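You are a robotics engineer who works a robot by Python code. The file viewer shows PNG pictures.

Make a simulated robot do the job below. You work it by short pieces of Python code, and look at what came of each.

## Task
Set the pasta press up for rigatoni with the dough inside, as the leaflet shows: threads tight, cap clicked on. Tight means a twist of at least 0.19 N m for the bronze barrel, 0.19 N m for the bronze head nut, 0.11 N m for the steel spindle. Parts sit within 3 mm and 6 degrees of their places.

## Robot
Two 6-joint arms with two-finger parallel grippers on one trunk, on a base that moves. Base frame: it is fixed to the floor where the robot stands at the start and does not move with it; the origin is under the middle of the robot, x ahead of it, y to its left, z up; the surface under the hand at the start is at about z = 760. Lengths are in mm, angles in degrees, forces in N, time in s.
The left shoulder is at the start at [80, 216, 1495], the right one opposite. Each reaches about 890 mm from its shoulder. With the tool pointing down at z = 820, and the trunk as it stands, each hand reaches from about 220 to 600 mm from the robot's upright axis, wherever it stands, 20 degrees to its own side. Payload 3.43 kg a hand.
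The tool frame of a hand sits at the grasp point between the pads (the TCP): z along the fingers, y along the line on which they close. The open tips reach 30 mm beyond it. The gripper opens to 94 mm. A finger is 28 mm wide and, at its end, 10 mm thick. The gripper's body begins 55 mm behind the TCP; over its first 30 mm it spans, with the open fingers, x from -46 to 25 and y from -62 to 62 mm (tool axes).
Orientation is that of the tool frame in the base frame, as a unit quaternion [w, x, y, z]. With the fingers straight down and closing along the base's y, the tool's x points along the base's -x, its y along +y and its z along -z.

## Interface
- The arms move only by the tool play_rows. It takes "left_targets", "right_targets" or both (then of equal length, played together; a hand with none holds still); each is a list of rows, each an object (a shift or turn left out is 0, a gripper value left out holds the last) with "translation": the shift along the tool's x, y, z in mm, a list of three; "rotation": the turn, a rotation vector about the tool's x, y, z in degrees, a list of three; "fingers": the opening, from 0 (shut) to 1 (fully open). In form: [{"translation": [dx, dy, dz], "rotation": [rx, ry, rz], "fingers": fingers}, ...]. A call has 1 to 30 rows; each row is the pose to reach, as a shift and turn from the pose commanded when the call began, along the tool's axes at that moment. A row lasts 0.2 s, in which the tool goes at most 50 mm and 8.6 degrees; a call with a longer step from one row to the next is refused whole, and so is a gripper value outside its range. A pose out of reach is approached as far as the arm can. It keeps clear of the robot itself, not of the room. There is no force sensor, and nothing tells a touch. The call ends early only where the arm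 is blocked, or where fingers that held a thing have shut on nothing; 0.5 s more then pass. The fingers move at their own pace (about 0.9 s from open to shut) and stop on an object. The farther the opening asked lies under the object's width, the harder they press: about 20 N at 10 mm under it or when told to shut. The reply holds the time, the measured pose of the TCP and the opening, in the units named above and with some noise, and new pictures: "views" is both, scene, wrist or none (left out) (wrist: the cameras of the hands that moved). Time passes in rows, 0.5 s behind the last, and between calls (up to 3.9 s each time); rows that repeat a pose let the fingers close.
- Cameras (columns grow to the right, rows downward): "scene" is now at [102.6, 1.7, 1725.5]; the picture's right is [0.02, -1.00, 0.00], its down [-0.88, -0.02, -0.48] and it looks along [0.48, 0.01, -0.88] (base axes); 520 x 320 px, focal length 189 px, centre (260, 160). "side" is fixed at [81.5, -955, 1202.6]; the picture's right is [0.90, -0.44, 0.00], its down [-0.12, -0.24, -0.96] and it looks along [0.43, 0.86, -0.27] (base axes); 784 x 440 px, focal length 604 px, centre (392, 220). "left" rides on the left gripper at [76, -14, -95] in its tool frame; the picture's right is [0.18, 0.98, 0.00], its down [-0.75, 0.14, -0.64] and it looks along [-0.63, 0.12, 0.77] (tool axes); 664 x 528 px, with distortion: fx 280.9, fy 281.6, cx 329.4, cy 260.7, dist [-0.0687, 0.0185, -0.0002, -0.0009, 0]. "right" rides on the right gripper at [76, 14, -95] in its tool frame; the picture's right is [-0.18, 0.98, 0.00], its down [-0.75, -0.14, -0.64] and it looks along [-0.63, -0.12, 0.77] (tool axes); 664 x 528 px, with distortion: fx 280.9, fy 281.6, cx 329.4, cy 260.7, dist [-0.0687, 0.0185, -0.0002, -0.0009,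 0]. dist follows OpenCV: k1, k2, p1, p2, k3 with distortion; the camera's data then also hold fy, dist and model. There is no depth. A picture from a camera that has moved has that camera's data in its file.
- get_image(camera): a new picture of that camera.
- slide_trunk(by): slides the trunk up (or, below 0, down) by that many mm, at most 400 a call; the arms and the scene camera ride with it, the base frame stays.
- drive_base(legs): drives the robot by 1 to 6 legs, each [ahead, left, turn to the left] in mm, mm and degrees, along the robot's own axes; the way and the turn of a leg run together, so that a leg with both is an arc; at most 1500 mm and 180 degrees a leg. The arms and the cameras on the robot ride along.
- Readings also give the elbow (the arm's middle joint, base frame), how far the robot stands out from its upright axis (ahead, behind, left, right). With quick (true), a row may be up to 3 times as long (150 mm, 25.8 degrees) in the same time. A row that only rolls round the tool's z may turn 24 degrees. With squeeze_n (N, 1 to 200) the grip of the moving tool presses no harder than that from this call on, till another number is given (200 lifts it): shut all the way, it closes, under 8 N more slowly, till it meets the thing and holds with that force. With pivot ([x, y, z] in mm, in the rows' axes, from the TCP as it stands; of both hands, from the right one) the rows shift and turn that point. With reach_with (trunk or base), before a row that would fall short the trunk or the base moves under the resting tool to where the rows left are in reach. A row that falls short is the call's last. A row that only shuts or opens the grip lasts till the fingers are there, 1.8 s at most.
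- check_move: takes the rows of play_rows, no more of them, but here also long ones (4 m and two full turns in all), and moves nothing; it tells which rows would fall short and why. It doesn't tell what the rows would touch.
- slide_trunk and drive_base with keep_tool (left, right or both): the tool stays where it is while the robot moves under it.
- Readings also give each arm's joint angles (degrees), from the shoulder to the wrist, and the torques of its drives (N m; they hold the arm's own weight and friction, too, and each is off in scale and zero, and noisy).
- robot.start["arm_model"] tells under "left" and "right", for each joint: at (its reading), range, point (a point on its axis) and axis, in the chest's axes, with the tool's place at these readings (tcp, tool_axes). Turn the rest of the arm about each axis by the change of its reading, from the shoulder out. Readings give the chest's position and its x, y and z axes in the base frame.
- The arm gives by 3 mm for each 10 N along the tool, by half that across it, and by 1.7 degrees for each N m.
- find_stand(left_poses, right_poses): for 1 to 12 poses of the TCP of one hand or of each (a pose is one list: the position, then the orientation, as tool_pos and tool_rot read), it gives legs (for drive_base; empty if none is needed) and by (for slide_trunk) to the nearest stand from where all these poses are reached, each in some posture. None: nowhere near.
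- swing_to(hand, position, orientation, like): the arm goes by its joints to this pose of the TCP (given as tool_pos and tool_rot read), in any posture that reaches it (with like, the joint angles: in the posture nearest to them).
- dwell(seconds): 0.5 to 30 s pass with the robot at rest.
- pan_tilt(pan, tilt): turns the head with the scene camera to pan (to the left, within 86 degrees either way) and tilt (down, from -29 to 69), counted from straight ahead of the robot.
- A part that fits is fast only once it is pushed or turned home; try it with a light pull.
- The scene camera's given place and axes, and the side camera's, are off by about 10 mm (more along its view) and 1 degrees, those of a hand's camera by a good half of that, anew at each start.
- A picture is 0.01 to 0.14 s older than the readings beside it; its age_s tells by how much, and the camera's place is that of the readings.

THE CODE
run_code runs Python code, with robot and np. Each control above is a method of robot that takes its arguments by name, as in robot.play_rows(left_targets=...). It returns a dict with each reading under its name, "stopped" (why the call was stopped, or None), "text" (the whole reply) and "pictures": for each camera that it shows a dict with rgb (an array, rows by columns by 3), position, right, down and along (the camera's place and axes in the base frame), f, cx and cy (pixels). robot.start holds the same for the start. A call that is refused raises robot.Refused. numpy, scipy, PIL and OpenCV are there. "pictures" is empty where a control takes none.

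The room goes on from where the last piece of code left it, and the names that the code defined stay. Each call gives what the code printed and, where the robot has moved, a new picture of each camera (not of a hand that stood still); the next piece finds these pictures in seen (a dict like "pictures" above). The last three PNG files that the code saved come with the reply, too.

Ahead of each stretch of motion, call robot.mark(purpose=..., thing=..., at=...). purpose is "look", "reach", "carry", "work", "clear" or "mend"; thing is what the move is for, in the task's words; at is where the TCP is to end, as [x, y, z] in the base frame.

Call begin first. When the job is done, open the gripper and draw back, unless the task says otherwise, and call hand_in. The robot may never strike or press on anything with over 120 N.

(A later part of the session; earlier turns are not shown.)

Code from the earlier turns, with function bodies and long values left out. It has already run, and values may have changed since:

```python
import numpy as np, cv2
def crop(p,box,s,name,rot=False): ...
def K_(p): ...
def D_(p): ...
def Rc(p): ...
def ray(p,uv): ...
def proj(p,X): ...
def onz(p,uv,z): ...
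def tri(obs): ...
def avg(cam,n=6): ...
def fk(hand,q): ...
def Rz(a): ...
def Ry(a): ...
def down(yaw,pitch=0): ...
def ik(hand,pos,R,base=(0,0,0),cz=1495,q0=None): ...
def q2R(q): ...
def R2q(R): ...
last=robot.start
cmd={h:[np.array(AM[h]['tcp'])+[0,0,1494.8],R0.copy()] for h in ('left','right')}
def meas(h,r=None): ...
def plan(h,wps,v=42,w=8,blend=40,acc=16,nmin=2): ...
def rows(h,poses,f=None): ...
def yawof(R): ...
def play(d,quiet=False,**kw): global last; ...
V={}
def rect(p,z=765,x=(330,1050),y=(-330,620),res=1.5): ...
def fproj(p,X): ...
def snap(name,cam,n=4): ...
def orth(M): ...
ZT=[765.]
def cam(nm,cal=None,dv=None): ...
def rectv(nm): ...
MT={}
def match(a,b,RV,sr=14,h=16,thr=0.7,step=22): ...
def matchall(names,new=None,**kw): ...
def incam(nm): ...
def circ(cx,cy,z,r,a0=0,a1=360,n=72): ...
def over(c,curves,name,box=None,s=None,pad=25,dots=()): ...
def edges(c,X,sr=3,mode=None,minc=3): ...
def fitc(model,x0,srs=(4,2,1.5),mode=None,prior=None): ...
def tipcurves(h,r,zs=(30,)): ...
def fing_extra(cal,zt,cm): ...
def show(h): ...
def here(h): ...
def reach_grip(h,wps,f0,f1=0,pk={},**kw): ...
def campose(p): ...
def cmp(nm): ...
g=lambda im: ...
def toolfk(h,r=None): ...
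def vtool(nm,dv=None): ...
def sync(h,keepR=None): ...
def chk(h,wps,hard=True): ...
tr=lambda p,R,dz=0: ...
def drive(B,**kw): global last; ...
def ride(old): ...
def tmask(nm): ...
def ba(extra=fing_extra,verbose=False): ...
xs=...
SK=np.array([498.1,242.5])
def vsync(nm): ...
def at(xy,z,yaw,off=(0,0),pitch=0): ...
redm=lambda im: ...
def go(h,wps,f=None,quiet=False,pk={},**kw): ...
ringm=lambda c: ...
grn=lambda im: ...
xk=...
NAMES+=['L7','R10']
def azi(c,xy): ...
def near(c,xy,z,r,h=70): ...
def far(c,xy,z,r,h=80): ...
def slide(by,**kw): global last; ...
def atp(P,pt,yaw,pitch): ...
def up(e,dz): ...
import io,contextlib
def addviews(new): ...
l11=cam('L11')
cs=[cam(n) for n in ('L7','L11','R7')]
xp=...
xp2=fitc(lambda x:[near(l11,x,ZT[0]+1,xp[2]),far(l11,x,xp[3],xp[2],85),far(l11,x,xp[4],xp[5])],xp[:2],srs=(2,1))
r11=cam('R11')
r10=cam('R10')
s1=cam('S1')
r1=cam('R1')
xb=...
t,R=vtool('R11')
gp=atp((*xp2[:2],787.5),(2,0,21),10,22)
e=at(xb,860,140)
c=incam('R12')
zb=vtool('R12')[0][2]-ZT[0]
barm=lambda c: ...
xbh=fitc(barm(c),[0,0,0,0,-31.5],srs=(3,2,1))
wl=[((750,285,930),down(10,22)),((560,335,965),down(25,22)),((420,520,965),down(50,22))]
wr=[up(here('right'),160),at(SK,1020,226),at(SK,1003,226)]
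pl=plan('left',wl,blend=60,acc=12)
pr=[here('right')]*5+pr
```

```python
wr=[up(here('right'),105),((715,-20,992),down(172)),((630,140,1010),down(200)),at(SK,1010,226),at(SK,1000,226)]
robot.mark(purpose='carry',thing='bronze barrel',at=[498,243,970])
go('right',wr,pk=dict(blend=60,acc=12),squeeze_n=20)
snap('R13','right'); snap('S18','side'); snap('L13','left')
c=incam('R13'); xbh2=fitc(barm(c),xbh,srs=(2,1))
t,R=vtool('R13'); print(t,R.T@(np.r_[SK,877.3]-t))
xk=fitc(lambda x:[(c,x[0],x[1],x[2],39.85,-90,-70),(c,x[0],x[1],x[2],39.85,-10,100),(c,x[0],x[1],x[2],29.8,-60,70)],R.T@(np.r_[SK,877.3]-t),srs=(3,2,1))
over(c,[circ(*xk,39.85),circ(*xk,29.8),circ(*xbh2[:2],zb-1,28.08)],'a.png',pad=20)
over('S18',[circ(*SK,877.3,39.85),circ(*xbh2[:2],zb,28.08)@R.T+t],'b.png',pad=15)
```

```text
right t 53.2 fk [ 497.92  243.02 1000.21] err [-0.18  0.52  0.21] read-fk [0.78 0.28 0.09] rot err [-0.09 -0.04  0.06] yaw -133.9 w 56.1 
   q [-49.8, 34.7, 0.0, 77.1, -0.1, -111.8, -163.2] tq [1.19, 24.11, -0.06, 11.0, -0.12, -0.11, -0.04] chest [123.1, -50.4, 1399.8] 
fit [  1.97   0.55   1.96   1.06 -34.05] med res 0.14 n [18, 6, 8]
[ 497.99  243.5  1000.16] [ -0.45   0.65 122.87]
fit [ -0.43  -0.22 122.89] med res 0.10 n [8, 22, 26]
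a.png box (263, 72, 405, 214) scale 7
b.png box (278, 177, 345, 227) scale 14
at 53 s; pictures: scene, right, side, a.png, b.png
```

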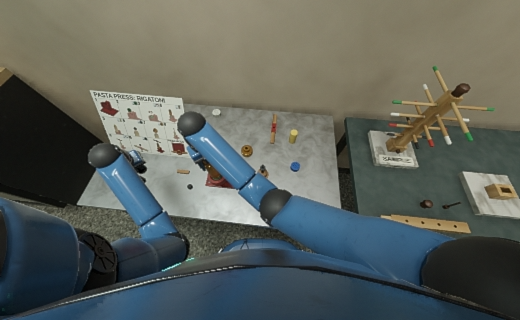

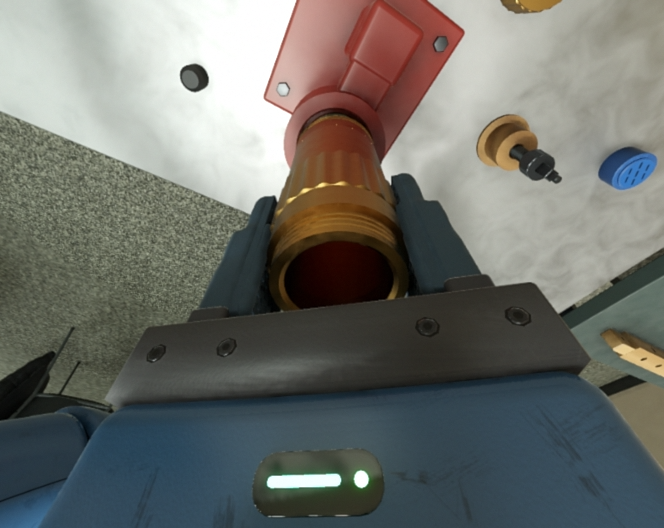

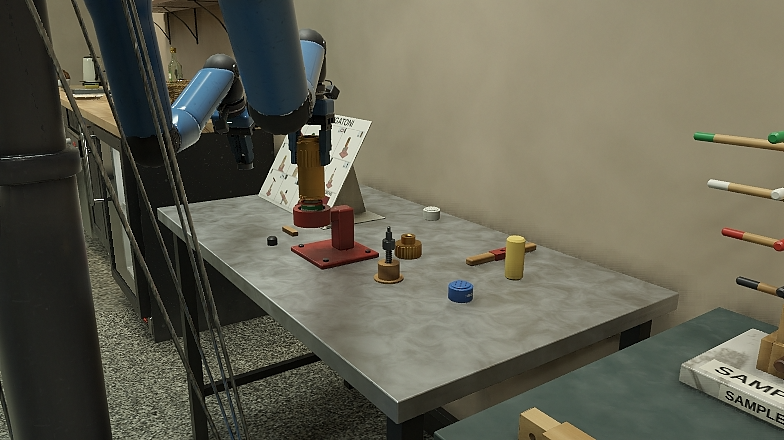

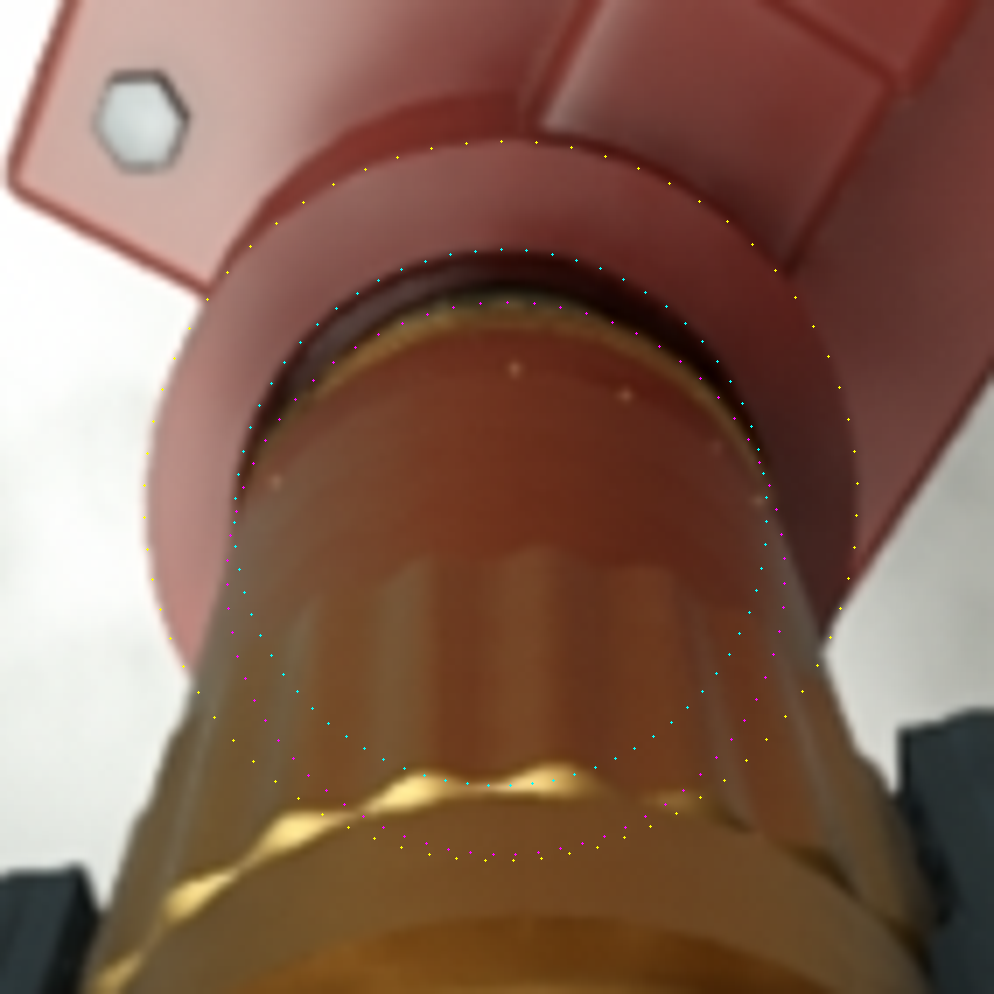

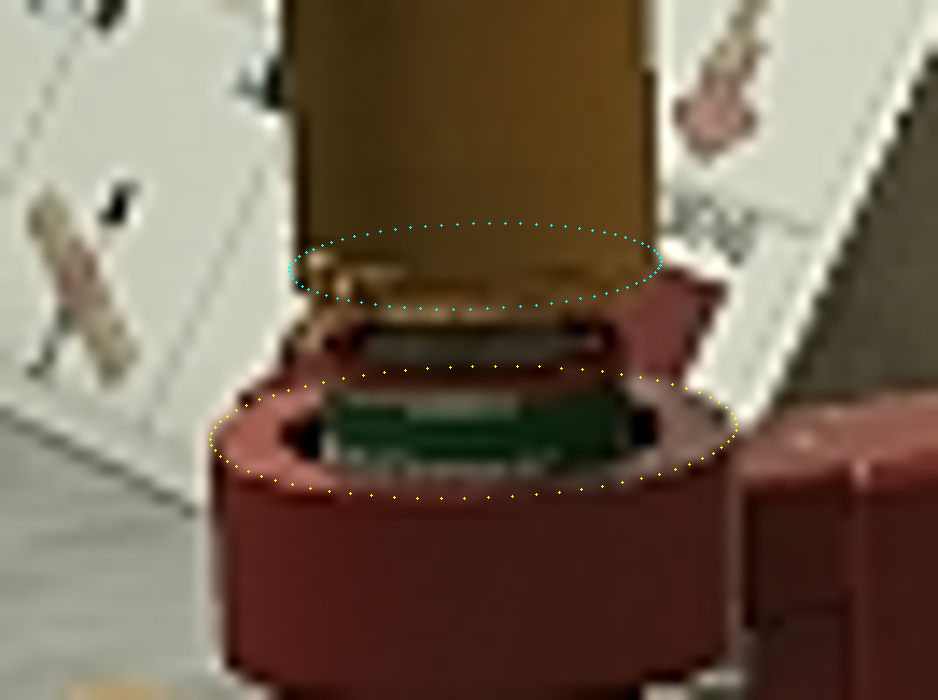

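```python
addviews(['R13'])
c12=incam('R12'); c=incam('R13'); t,R=vtool('R13')
def barm(c): return lambda x:[(c,x[0],x[1],x[4]+128.5,28.08,-45,60),(c,x[2],x[3],x[4],21.1,-60,60),(c,x[2],x[3],x[4]+.5,24.9,-130,125),(c,x[2],x[3],x[4]+12,28,-60,70)]
a=fitc(barm(c12),[0,.5,0,.5,-32.2],srs=(3,2,1),prior=lambda x:[(x[0]-x[2])*3,(x[1]-x[3])*3])
b=fitc(barm(c),[0,.5,0,.5,-29.2],srs=(3,2,1),prior=lambda x:[(x[0]-x[2])*.3,(x[1]-x[3])*1])
over(c12,[circ(*m[1:]) for m in barm(c12)(a)],'a.png',pad=10)
over(c,[circ(*m[1:]) for m in barm(c)(b)],'b.png',pad=10)
l0=cam('L0'); s1=cam('S1'); r7=cam('R7'); r13=cam('R13'); l7=cam('L7')
xs=fitc(lambda x:[(l0,x[0],x[1],x[2],x[3],30,330),(r7,x[0],x[1],x[2],x[3],150,300),(s1,x[0],x[1],x[2],x[3],60,330),(l0,x[0],x[1],x[4],x[5],0,360),(r7,x[0],x[1],x[4],x[5],170,320),(l7,x[0],x[1],x[2],x[3],40,190),(r13,x[0],x[1],x[2],x[3],40,150),(r13,x[0],x[1],x[2],x[3],-60,-20)],xs,srs=(2,1))
print(t,R.T@(xs[:3]-t))
```

```text
{'R13': 155}
left [ 4.5  -6.34  0.83  0.47 -0.21 -0.01] +- [0.39 0.4  0.8  0.04 0.05 0.05]
right [-2.98 -3.34 -5.07 -0.36 -0.24 -0.36] +- [0.34 0.24 0.75 0.04 0.04 0.04]
zt 761.3879980483689 0.7660400702758845
R13 [ 0.19 -0.75 -0.53 -0.04 -0.01  0.06]
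fit [  0.78   0.72   0.76   0.63 -32.8 ] med res 0.19 n [21, 12, 37, 24]
fit [  1.64   0.56   0.97   0.58 -30.3 ] med res 0.24 n [20, 7, 43, 25]
a.png box (256, 107, 420, 337) scale 4
b.png box (257, 105, 419, 331) scale 4
fit [497.64 242.25 877.09  39.81 861.4   18.77] med res 0.12 n [56, 25, 49, 67, 30, 26, 21, 7]
[498.18 242.74 999.64] [ -0.51  -0.25 122.55]
at 53 s; pictures: a.png, b.png
```

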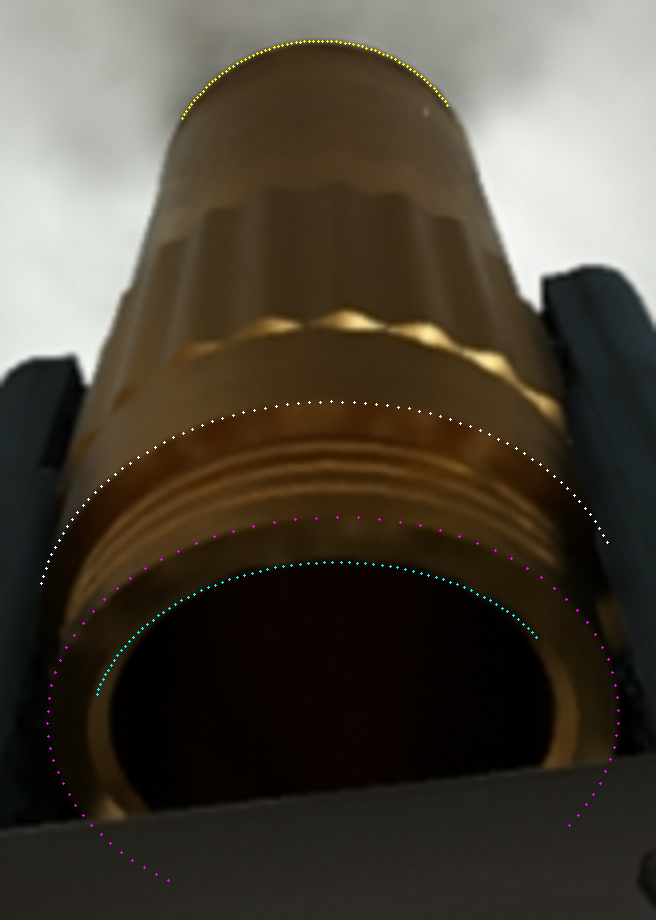

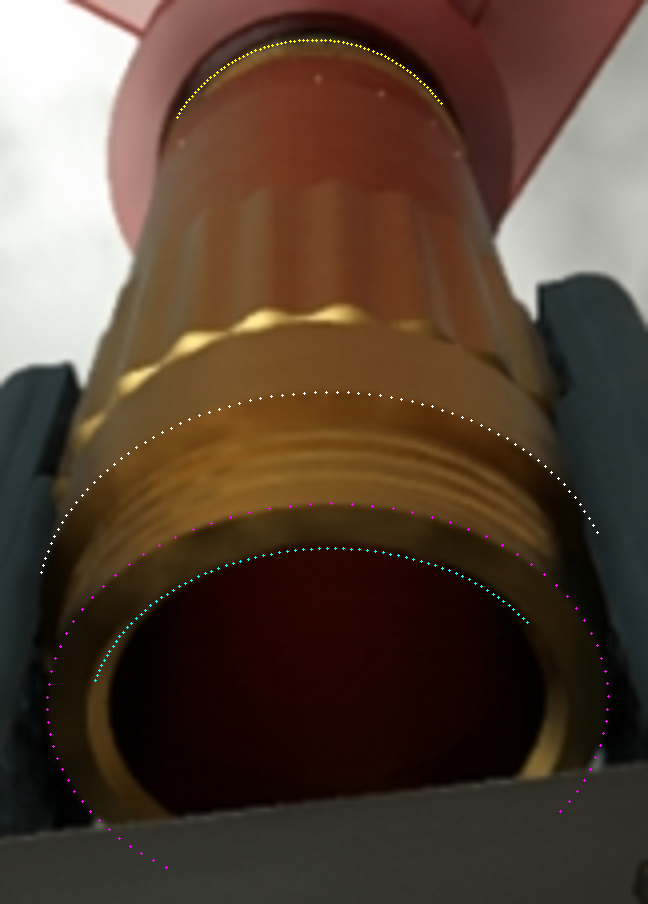

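```python
SK=xs[:2].copy(); ZS=xs[2]; ob=np.array([1.2,.57])
vsync('R13')
go('right',[at(SK,994,226,ob),at(SK,978,226,ob)],pk=dict(v=4,acc=4,blend=2))
def sockfit(nm,z0=None):
    c=incam(nm); t,R=vtool(nm); x0=R.T@(np.r_[SK,ZS]-t)
    return fitc(lambda x:[(c,x[0],x[1],x[2],39.82,-95,100),(c,x[0],x[1],x[2],29.8,-50,60)],x0,srs=(3,2,1),prior=lambda x:(x[2]-x0[2])*.5)
def barlook(nm,sn):
    global b
    snap(nm,'right'); snap(sn,'side'); c=incam(nm); t,R=vtool(nm)
    b=fitc(barm(c),b,srs=(3,2,1),prior=lambda x:[(x[0]-x[2])*.3,(x[1]-x[3])*1]); k=sockfit(nm)
    print('tool',t,'barrel top z',t[2]-b[4],'over socket',k[2]-b[4])
    over(c,[circ(*k,39.82),circ(*k,29.8)]+[circ(*m[1:]) for m in barm(c)(b)],'a.png',pad=10)
    over(sn,[circ(*SK,ZS,39.82)],'b.png',box=(275,125,350,232))
barlook('R14','S19')
```

```text
right t 54.8 fk [495.14 241.79 978.14] err [-1.25  0.01  0.14] read-fk [-0.24 -1.39 -0.54] rot err [-0.09 -0.04  0.06] yaw -133.9 w 56.1 
   q [-50.0, 33.4, 0.0, 75.3, -0.1, -108.7, -163.0] tq [1.01, 24.15, -0.04, 11.31, -0.15, 0.02, -0.05] chest [123.0, -50.4, 1399.8] 
fit [  1.27   0.72   0.98   0.59 -30.32] med res 0.19 n [21, 8, 41, 25]
fit [  2.07   0.94 101.9 ] med res 0.10 n [37, 22]
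tool [495.48 241.19 978.51] barrel top z 1008.8345581433384 over socket 132.22014468384674
a.png box (257, 83, 419, 331) scale 4
b.png box (275, 125, 350, 232) scale 9
at 55 s; pictures: scene, right, side, a.png, b.png
```

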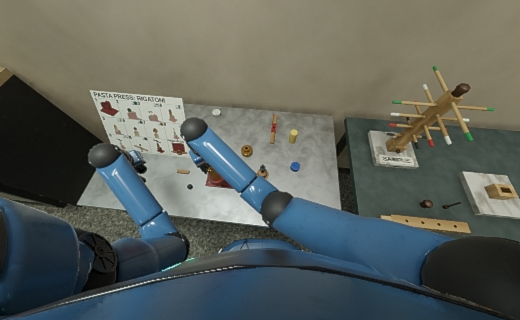

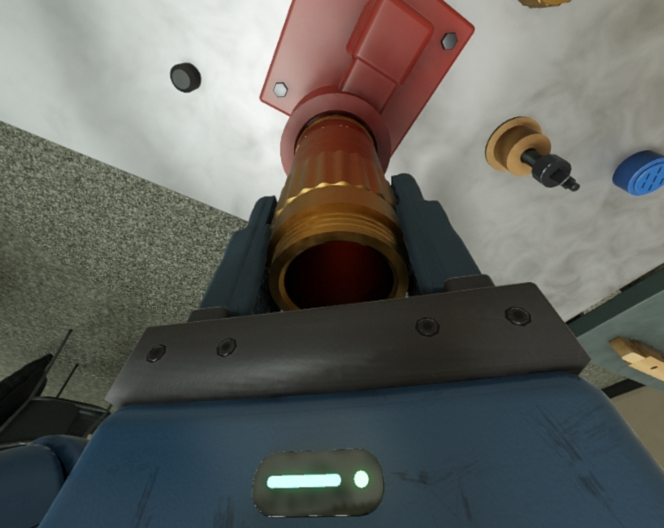

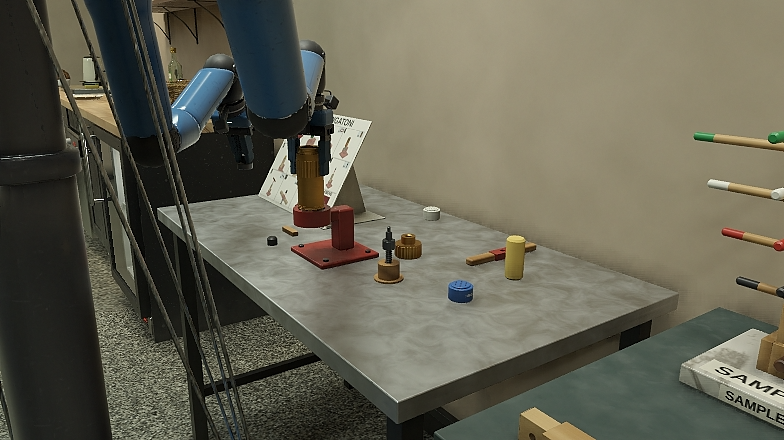

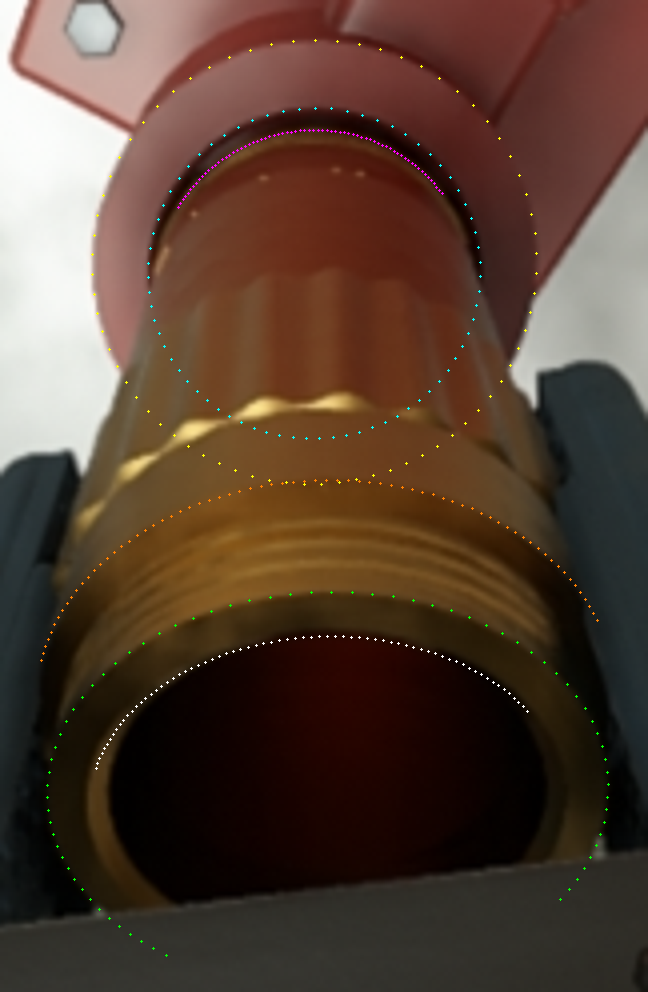

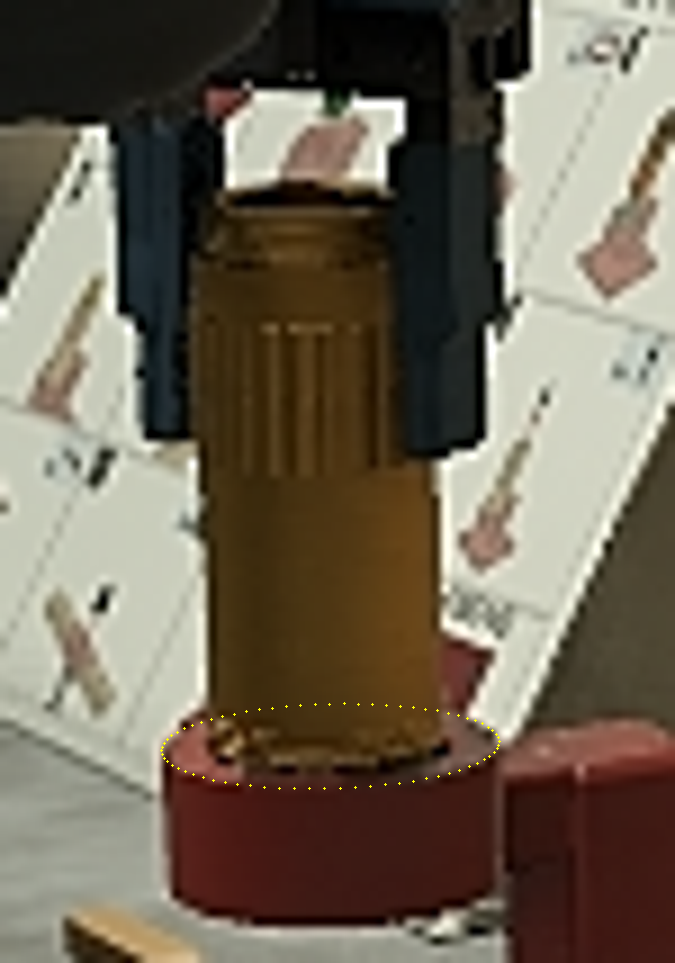

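```python
R=cmd['right'][1]; p0=cmd['right'][0]
go('right',[(p0+R@[.7,.25,2],R),(p0+R@[.7,.25,8],R)],pk=dict(v=2.5,acc=3,blend=1))
barlook('R15','S20')
```

```text
right t 55.7 fk [496.88 242.89 974.06] err [-0.18  0.77  4.06] read-fk [-1.78 -0.99  0.14] rot err [-0.    0.02  0.09] yaw -133.9 w 56.1 
   q [-49.9, 33.6, 0.0, 74.2, 0.0, -107.8, -163.1] tq [0.42, 20.79, -0.05, 8.22, -0.04, 0.24, 0.02] chest [123.1, -51.1, 1399.5] 
fit [  2.75   0.74   1.01   0.61 -30.18] med res 0.21 n [19, 6, 43, 25]
fit [ 1.13  0.54 97.17] med res 0.10 n [38, 22]
tool [496.02 242.34 974.52] barrel top z 1004.6907661032367 over socket 127.34736417236581
a.png box (257, 86, 419, 331) scale 4
b.png box (275, 125, 350, 232) scale 9
at 56 s; pictures: scene, right, side, a.png, b.png
```

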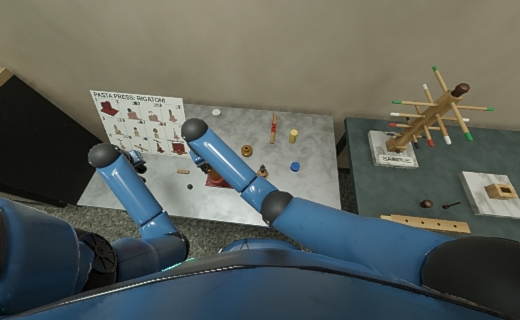

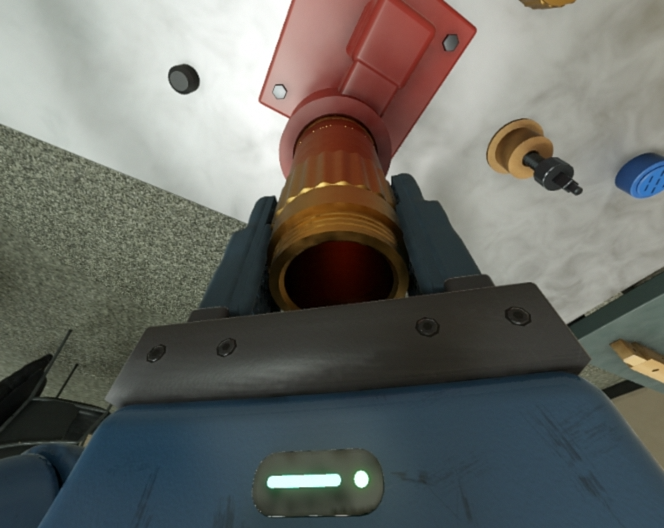

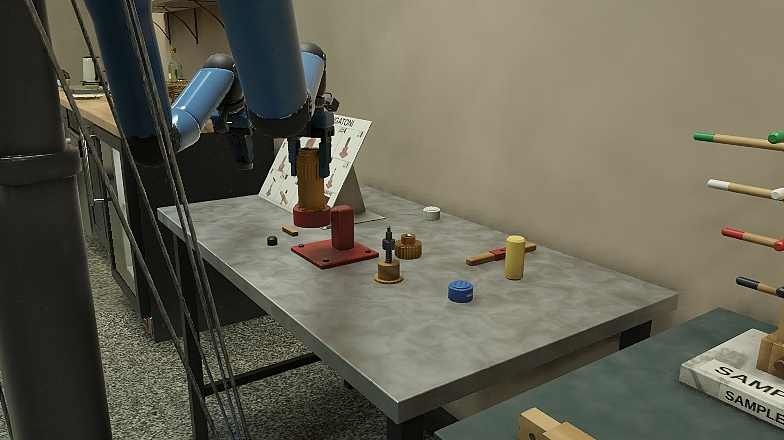

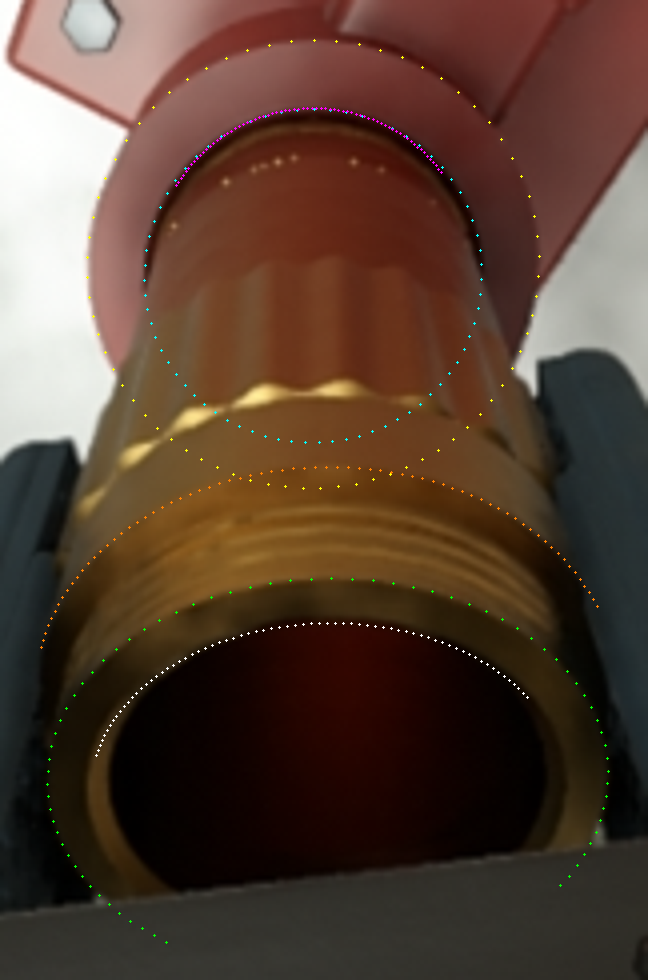

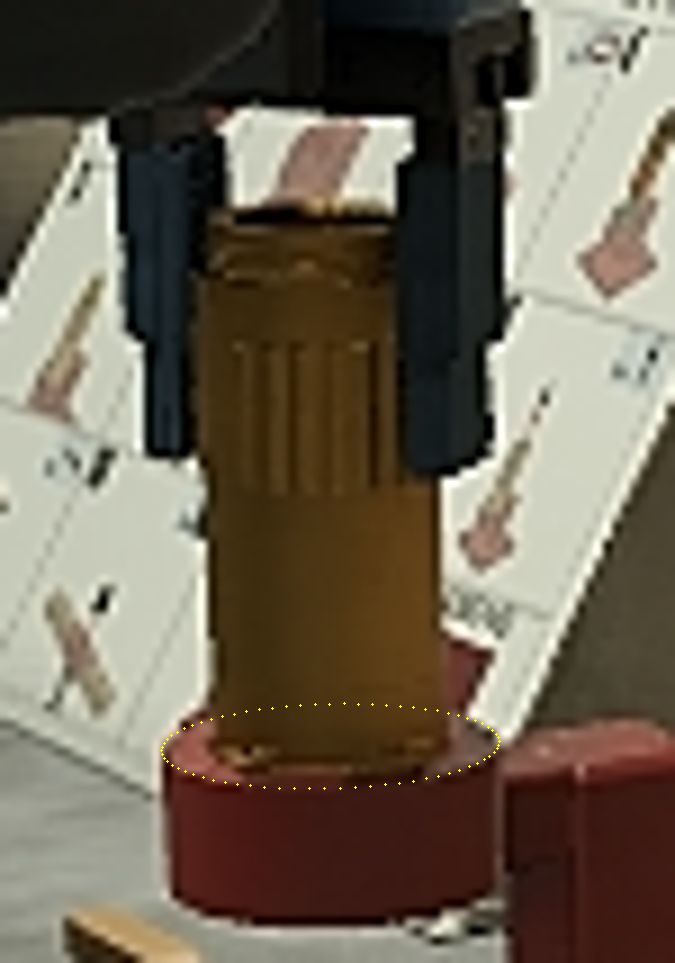

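```python
def twist(h,deg,piv=(0,0),dz=0,step=20,**kw):
    """clockwise seen from above for deg>0 (tool pointing down)"""
    global last
    n=int(np.ceil(abs(deg)/step)); w=np.ones(n+1); w[0]=w[-1]=.5; fr=np.cumsum(w)/w.sum()
    rw=[{'rotation':[0,0,float(deg*k)],'translation':[0,0,float(dz*k)]} for k in fr]
    pv=np.array([piv[0],piv[1],0.])
    if np.any(pv): kw['pivot']=pv.tolist()
    last=robot.play_rows(**{h+'_targets':rw},**kw)
    p,R=cmd[h]; R2=R@Rz(deg); cmd[h]=[p+R@(pv+[0,0,dz])-R2@pv,R2]; show(h)
    for l in last['text'].split('\n'):
        if 'allow' in l or 'reach' in l or 'block' in l: print(l)
robot.mark(purpose='work',thing='bronze barrel',at=[497,242,970])
ob=np.array([1.0,.55])
try: twist('right',140,ob,1.2,squeeze_n=14)
except robot.Refused as ex:
    print('refused',ex); twist('right',140,ob,0,squeeze_n=14)
barlook('R16','S21')
```

```text
right t 57.7 fk [497.92 243.2  971.72] err [-0.85 -0.22  2.92] read-fk [ 0.48 -0.8   2.58] rot err [-0.03  0.01  0.1 ] yaw 86.1 w 56.1 
   q [-49.8, 33.7, 0.0, 73.7, 0.0, -107.4, -23.2] tq [1.06, 16.29, -0.05, 6.75, -0.11, -0.63, 0.07] chest [122.9, -51.0, 1399.0] 
right joints allow a turn about the tool's z of: [190.0, -140.0]
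fit [  2.41   0.94   1.02   0.57 -30.19] med res 0.20 n [17, 7, 43, 25]
fit [ 1.09  0.47 95.97] med res 0.11 n [32, 22]
tool [498.36 242.97 973.46] barrel top z 1003.6547757854848 over socket 126.15859200897846
a.png box (257, 86, 418, 331) scale 4
b.png box (275, 125, 350, 232) scale 9
at 58 s; pictures: scene, right, side, a.png, b.png
```

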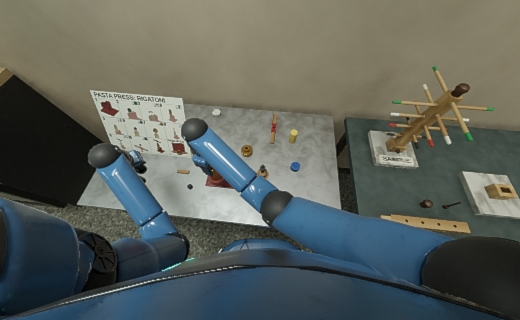

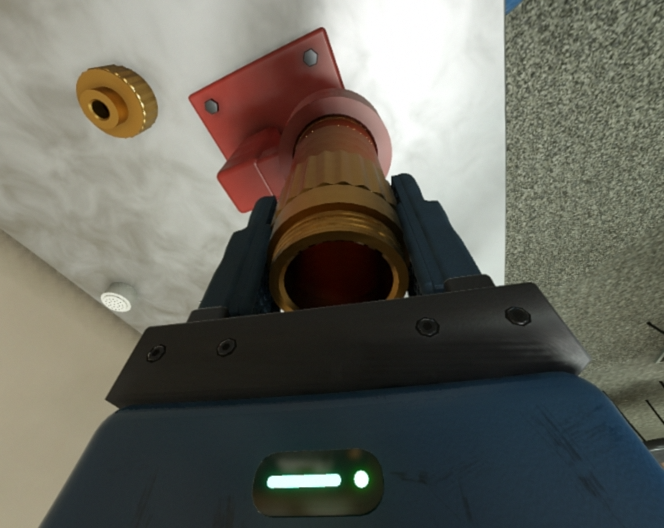

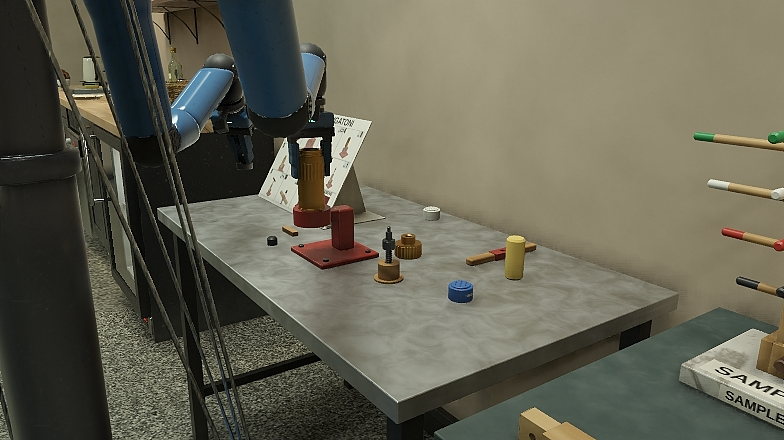

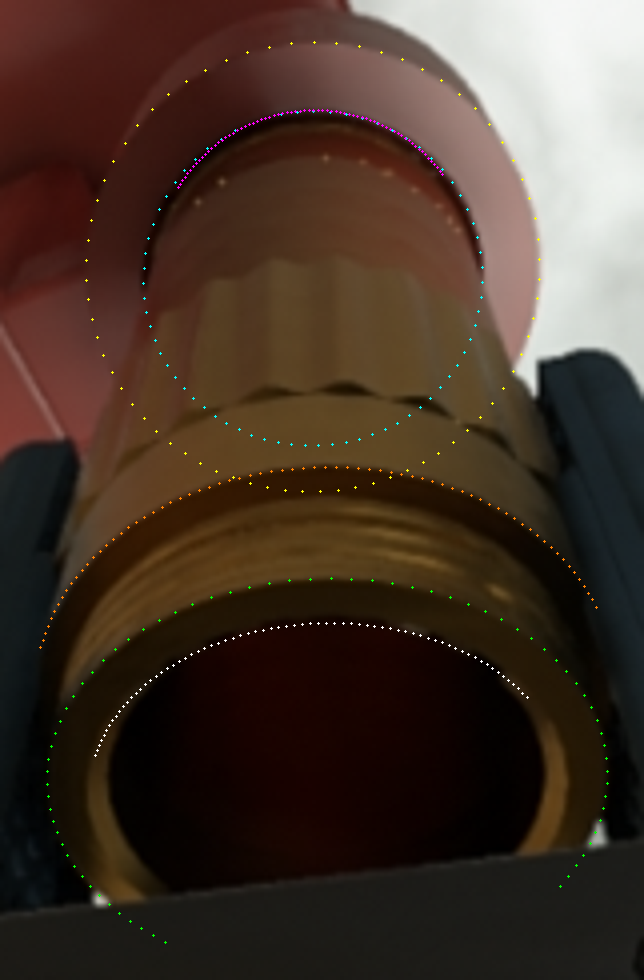

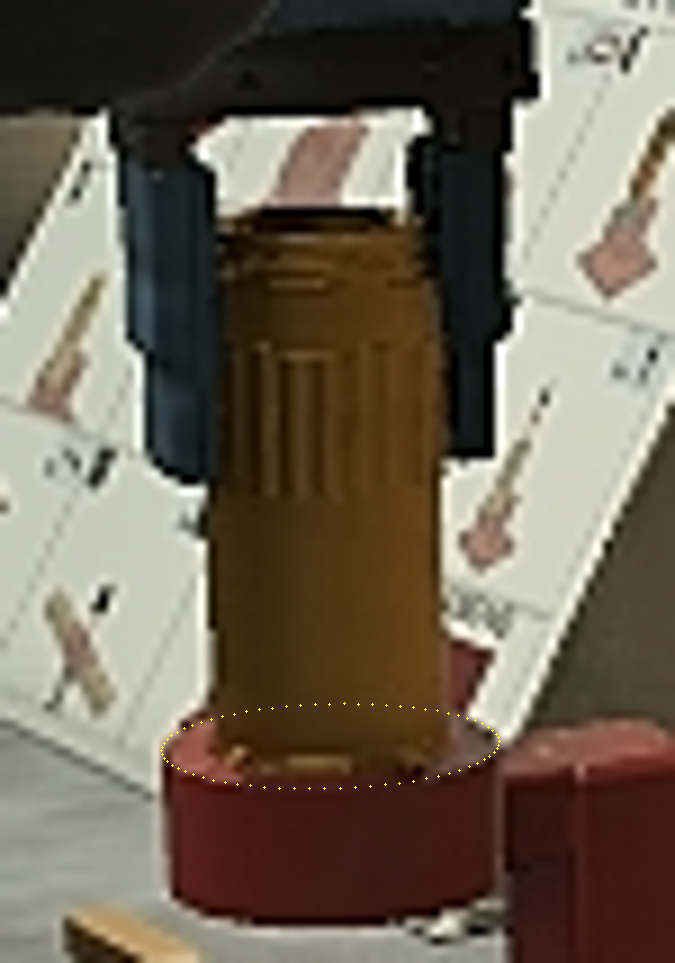

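```python
def tq7(h): return last[h+'_joint torques'][6]
twist('right',125,ob,.8)
if tq7('right')<.2: twist('right',62,ob,.3)
barlook('R17','S22')
```

```text
right t 59.6 fk [498.14 241.68 970.94] err [-0.45  0.28  2.94] read-fk [-0.24 -0.48  1.46] rot err [ 0.05 -0.04 -0.2 ] yaw -39.2 w 56.1 
   q [-49.7, 33.4, 0.0, 74.1, 0.0, -107.4, 102.0] tq [1.11, 17.01, -0.16, 7.37, 0.03, -0.66, 0.04] chest [122.8, -51.0, 1398.9] 
right joints allow a turn about the tool's z of: [70.0, -270.0]
right t 60.9 fk [498.57 242.02 972.02] err [1.15 0.44 4.32] read-fk [-1.47 -0.32 -0.42] rot err [ 0.09 -0.05 -0.21] yaw -101.2 w 56.1 
   q [-49.8, 33.5, 0.0, 73.9, 0.0, -107.3, 164.1] tq [0.46, 16.62, -0.08, 7.1, 0.01, -0.58, 0.01] chest [123.7, -51.8, 1399.9] 
right joints allow a turn about the tool's z of: [0.0, -330.0]
fit [  2.14   0.69   1.12   0.51 -30.14] med res 0.26 n [19, 12, 41, 25]
fit [ 1.07  0.56 94.48] med res 0.09 n [37, 22]
tool [497.71 241.75 972.04] barrel top z 1002.1829871725096 over socket 124.62415694699239
a.png box (257, 87, 418, 331) scale 4
b.png box (275, 125, 350, 232) scale 9
at 61 s; pictures: scene, right, side, a.png, b.png
```

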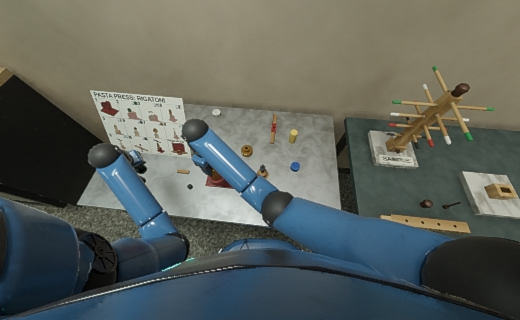

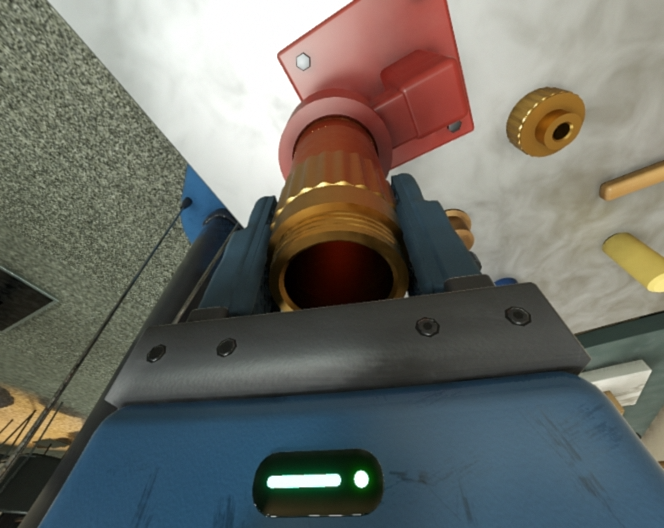

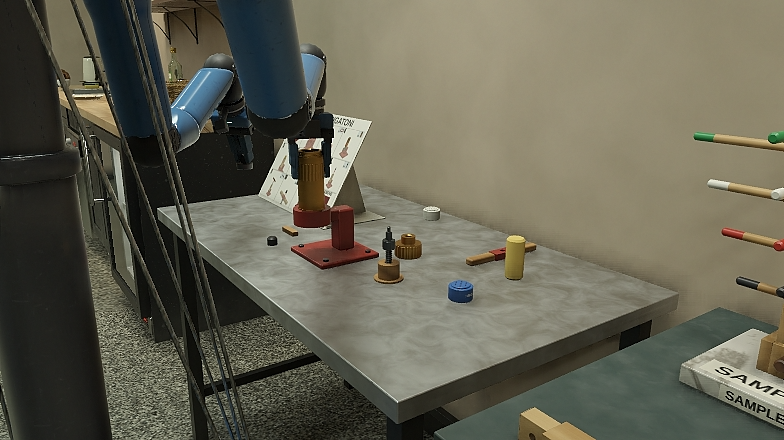

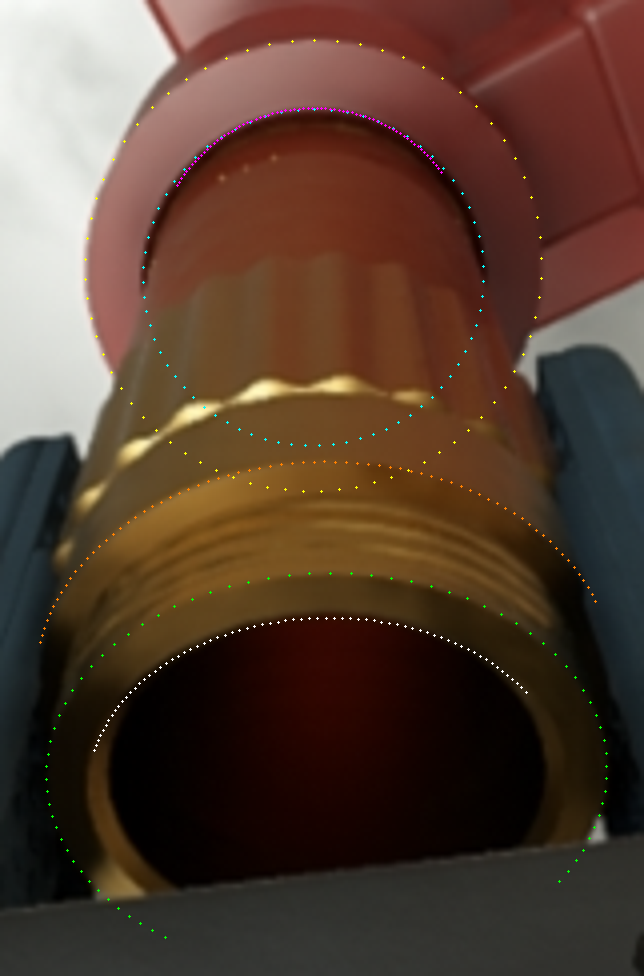

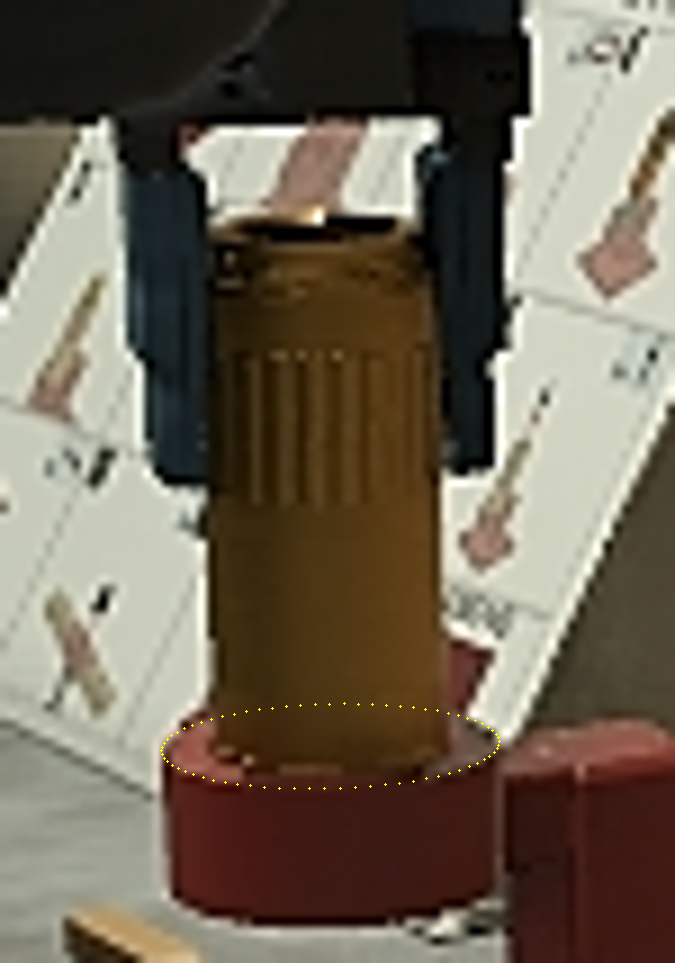

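```python
def regrip(h,back,opening,piv=(0,0),**kw):
    global last
    n=int(np.ceil(back/23)); w=np.ones(n+1); w[0]=w[-1]=.5; fr=np.cumsum(w)/w.sum()
    rw=[{'fingers':opening/94}]+[{'rotation':[0,0,float(-back*k)]} for k in fr]+[{'rotation':[0,0,float(-back)],'fingers':0}]
    pv=np.array([piv[0],piv[1],0.])
    if np.any(pv): kw['pivot']=pv.tolist()
    last=robot.play_rows(**{h+'_targets':rw},**kw)
    p,R=cmd[h]; R2=R@Rz(-back); cmd[h]=[p+R@pv-R2@pv,R2]; show(h)
    if last['stopped']: print(last['text']); raise RuntimeError('stopped')
regrip('right',230,70,ob)
snap('R18','right')
twist('right',70,ob,1.0)
barlook('R19','S23')
```

```text
right t 65.2 fk [498.72 242.65 969.2 ] err [ 0.77 -0.92  1.5 ] read-fk [-2.02  0.05 -0.1 ] rot err [0.14 0.25 0.08] yaw 129.1 w 56.1 
   q [-49.7, 33.6, 0.0, 73.2, 0.3, -106.8, -66.2] tq [0.81, 18.08, 0.02, 7.57, 0.02, 0.13, 0.01] chest [123.5, -51.9, 1399.9] 
right t 66.6 fk [497.35 243.8  968.79] err [-1.79  0.77  2.09] read-fk [ 1.75 -1.4   0.21] rot err [ 0.02  0.07 -0.07] yaw 58.9 w 55.8 
   q [-49.7, 33.6, 0.0, 73.1, 0.1, -106.7, 3.9] tq [2.2, 17.55, 0.01, 6.77, -0.45, -0.36, 0.02] chest [121.5, -50.4, 1400.1] 
right joints allow a turn about the tool's z of: [160.0, -170.0]
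fit [  0.46  -0.03   0.43   0.87 -29.69] med res 0.43 n [16, 5, 23, 7]
fit [ 0.32 -0.17 90.92] med res 0.18 n [34, 22]
tool [498.14 243.16 968.57] barrel top z 998.2557257737766 over socket 120.60991652115419
a.png box (258, 89, 419, 331) scale 4
b.png box (275, 125, 350, 232) scale 9
at 67 s; pictures: scene, right, side, a.png, b.png
```

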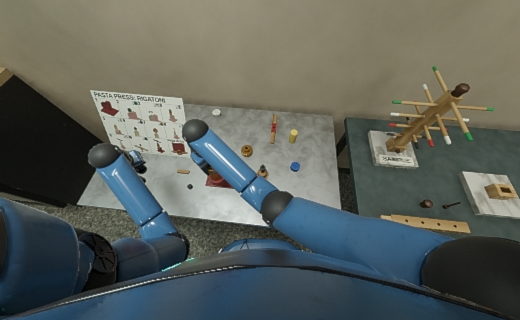

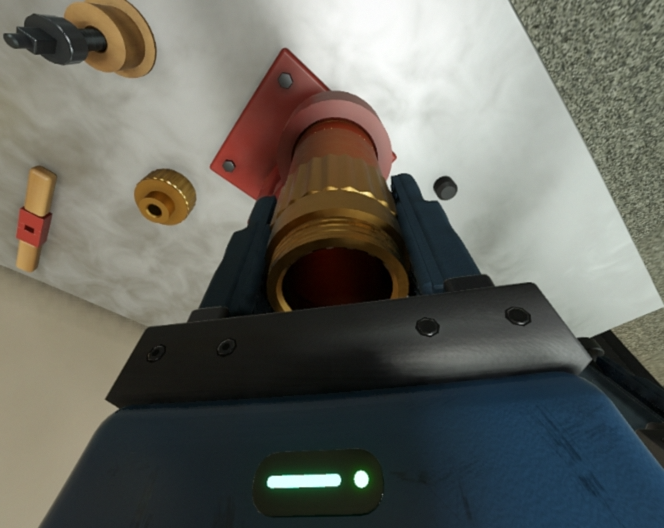

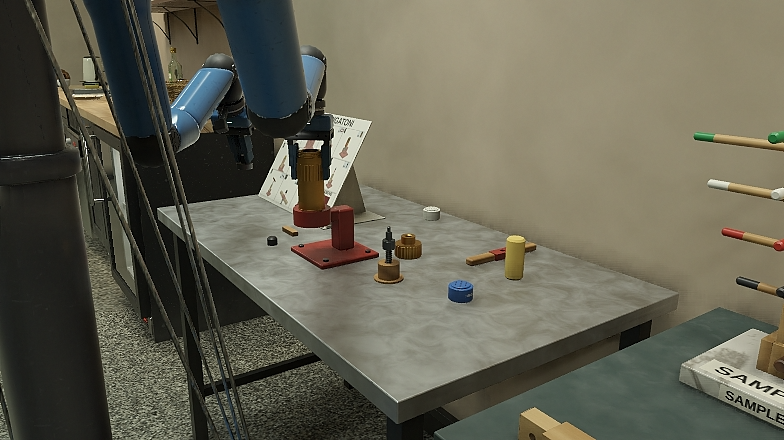

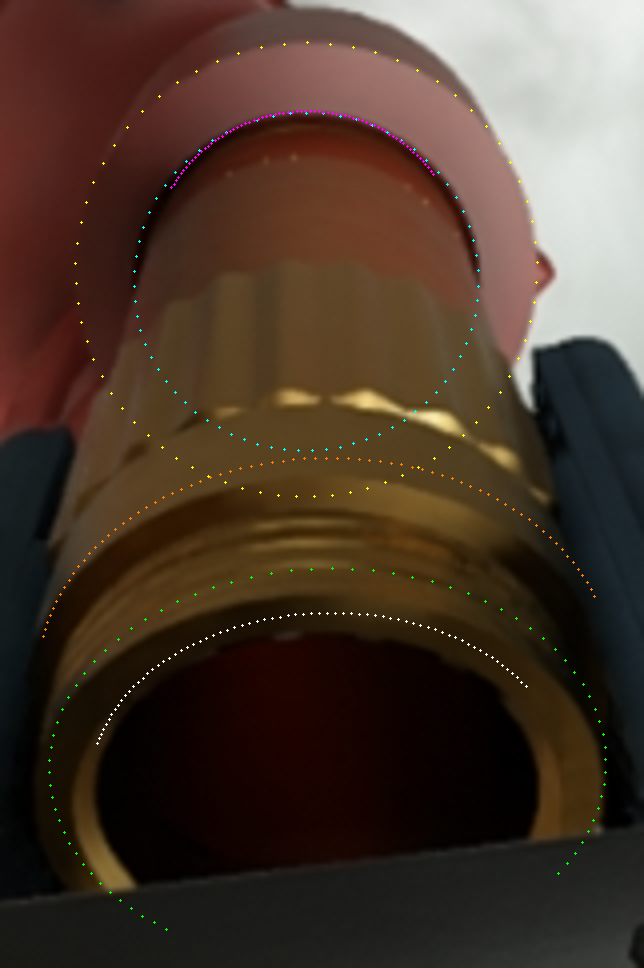

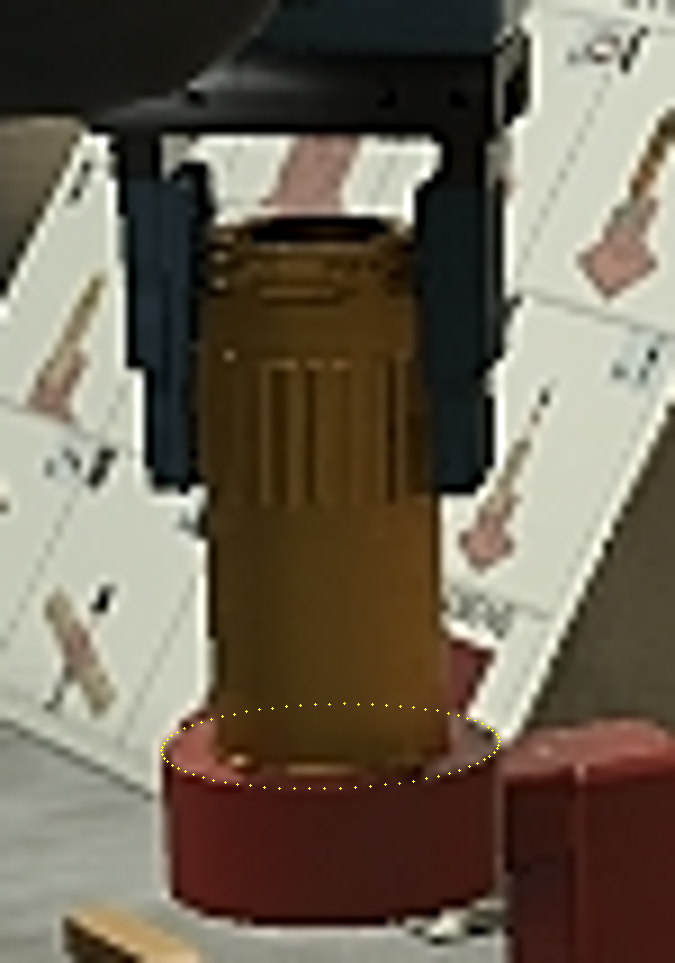

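```python
ob=np.array([.3,0]); b=np.array([.3,0,.3,0,-33.])
for k in (55,50,52):
    twist('right',k,ob,.3)
    if tq7('right')>.15 or last['stopped']: break
barlook('R20','S24')
```

```text
right t 67.8 fk [497.05 243.19 967.28] err [-2.23  0.4   0.88] read-fk [ 2.45 -0.99  1.22] rot err [-0.07  0.11  0.03] yaw 4.0 w 55.8 
   q [-49.7, 33.5, 0.0, 73.0, 0.1, -106.6, 58.8] tq [2.21, 17.35, 0.01, 6.8, -0.4, -0.38, 0.03] chest [121.5, -50.4, 1400.1] 
right joints allow a turn about the tool's z of: [110.0, -230.0]
right t 68.9 fk [497.12 243.32 967.43] err [-2.07  0.77  1.33] read-fk [ 0.48 -2.02 -0.03] rot err [ 0.11  0.02 -0.17] yaw -46.2 w 55.8 
   q [-49.7, 33.4, 0.0, 73.2, 0.1, -106.5, 109.0] tq [2.15, 16.66, 0.02, 7.65, -0.58, -0.12, 0.04] chest [121.5, -50.4, 1400.1] 
right joints allow a turn about the tool's z of: [60.0, -280.0]
right t 70.0 fk [497.29 243.17 967.46] err [-1.65  0.7   1.66] read-fk [ 0.01 -2.17 -0.46] rot err [ 0.06 -0.07 -0.  ] yaw -98.0 w 55.8 
   q [-49.7, 33.4, 0.0, 73.2, 0.0, -106.5, 160.8] tq [1.74, 17.49, -0.17, 6.78, -0.44, -0.29, 0.01] chest [121.3, -50.4, 1400.1] 
right joints allow a turn about the tool's z of: [10.0, -330.0]
fit [  1.14  -0.19   0.94  -0.1  -33.65] med res 0.31 n [18, 10, 32, 21]
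fit [ 0.36 -0.06 89.77] med res 0.09 n [37, 22]
tool [497.53 242.67 967.3 ] barrel top z 1000.956344266409 over socket 123.4286611717153
a.png box (253, 90, 419, 338) scale 4
b.png box (275, 125, 350, 232) scale 9
at 70 s; pictures: scene, right, side, a.png, b.png
```

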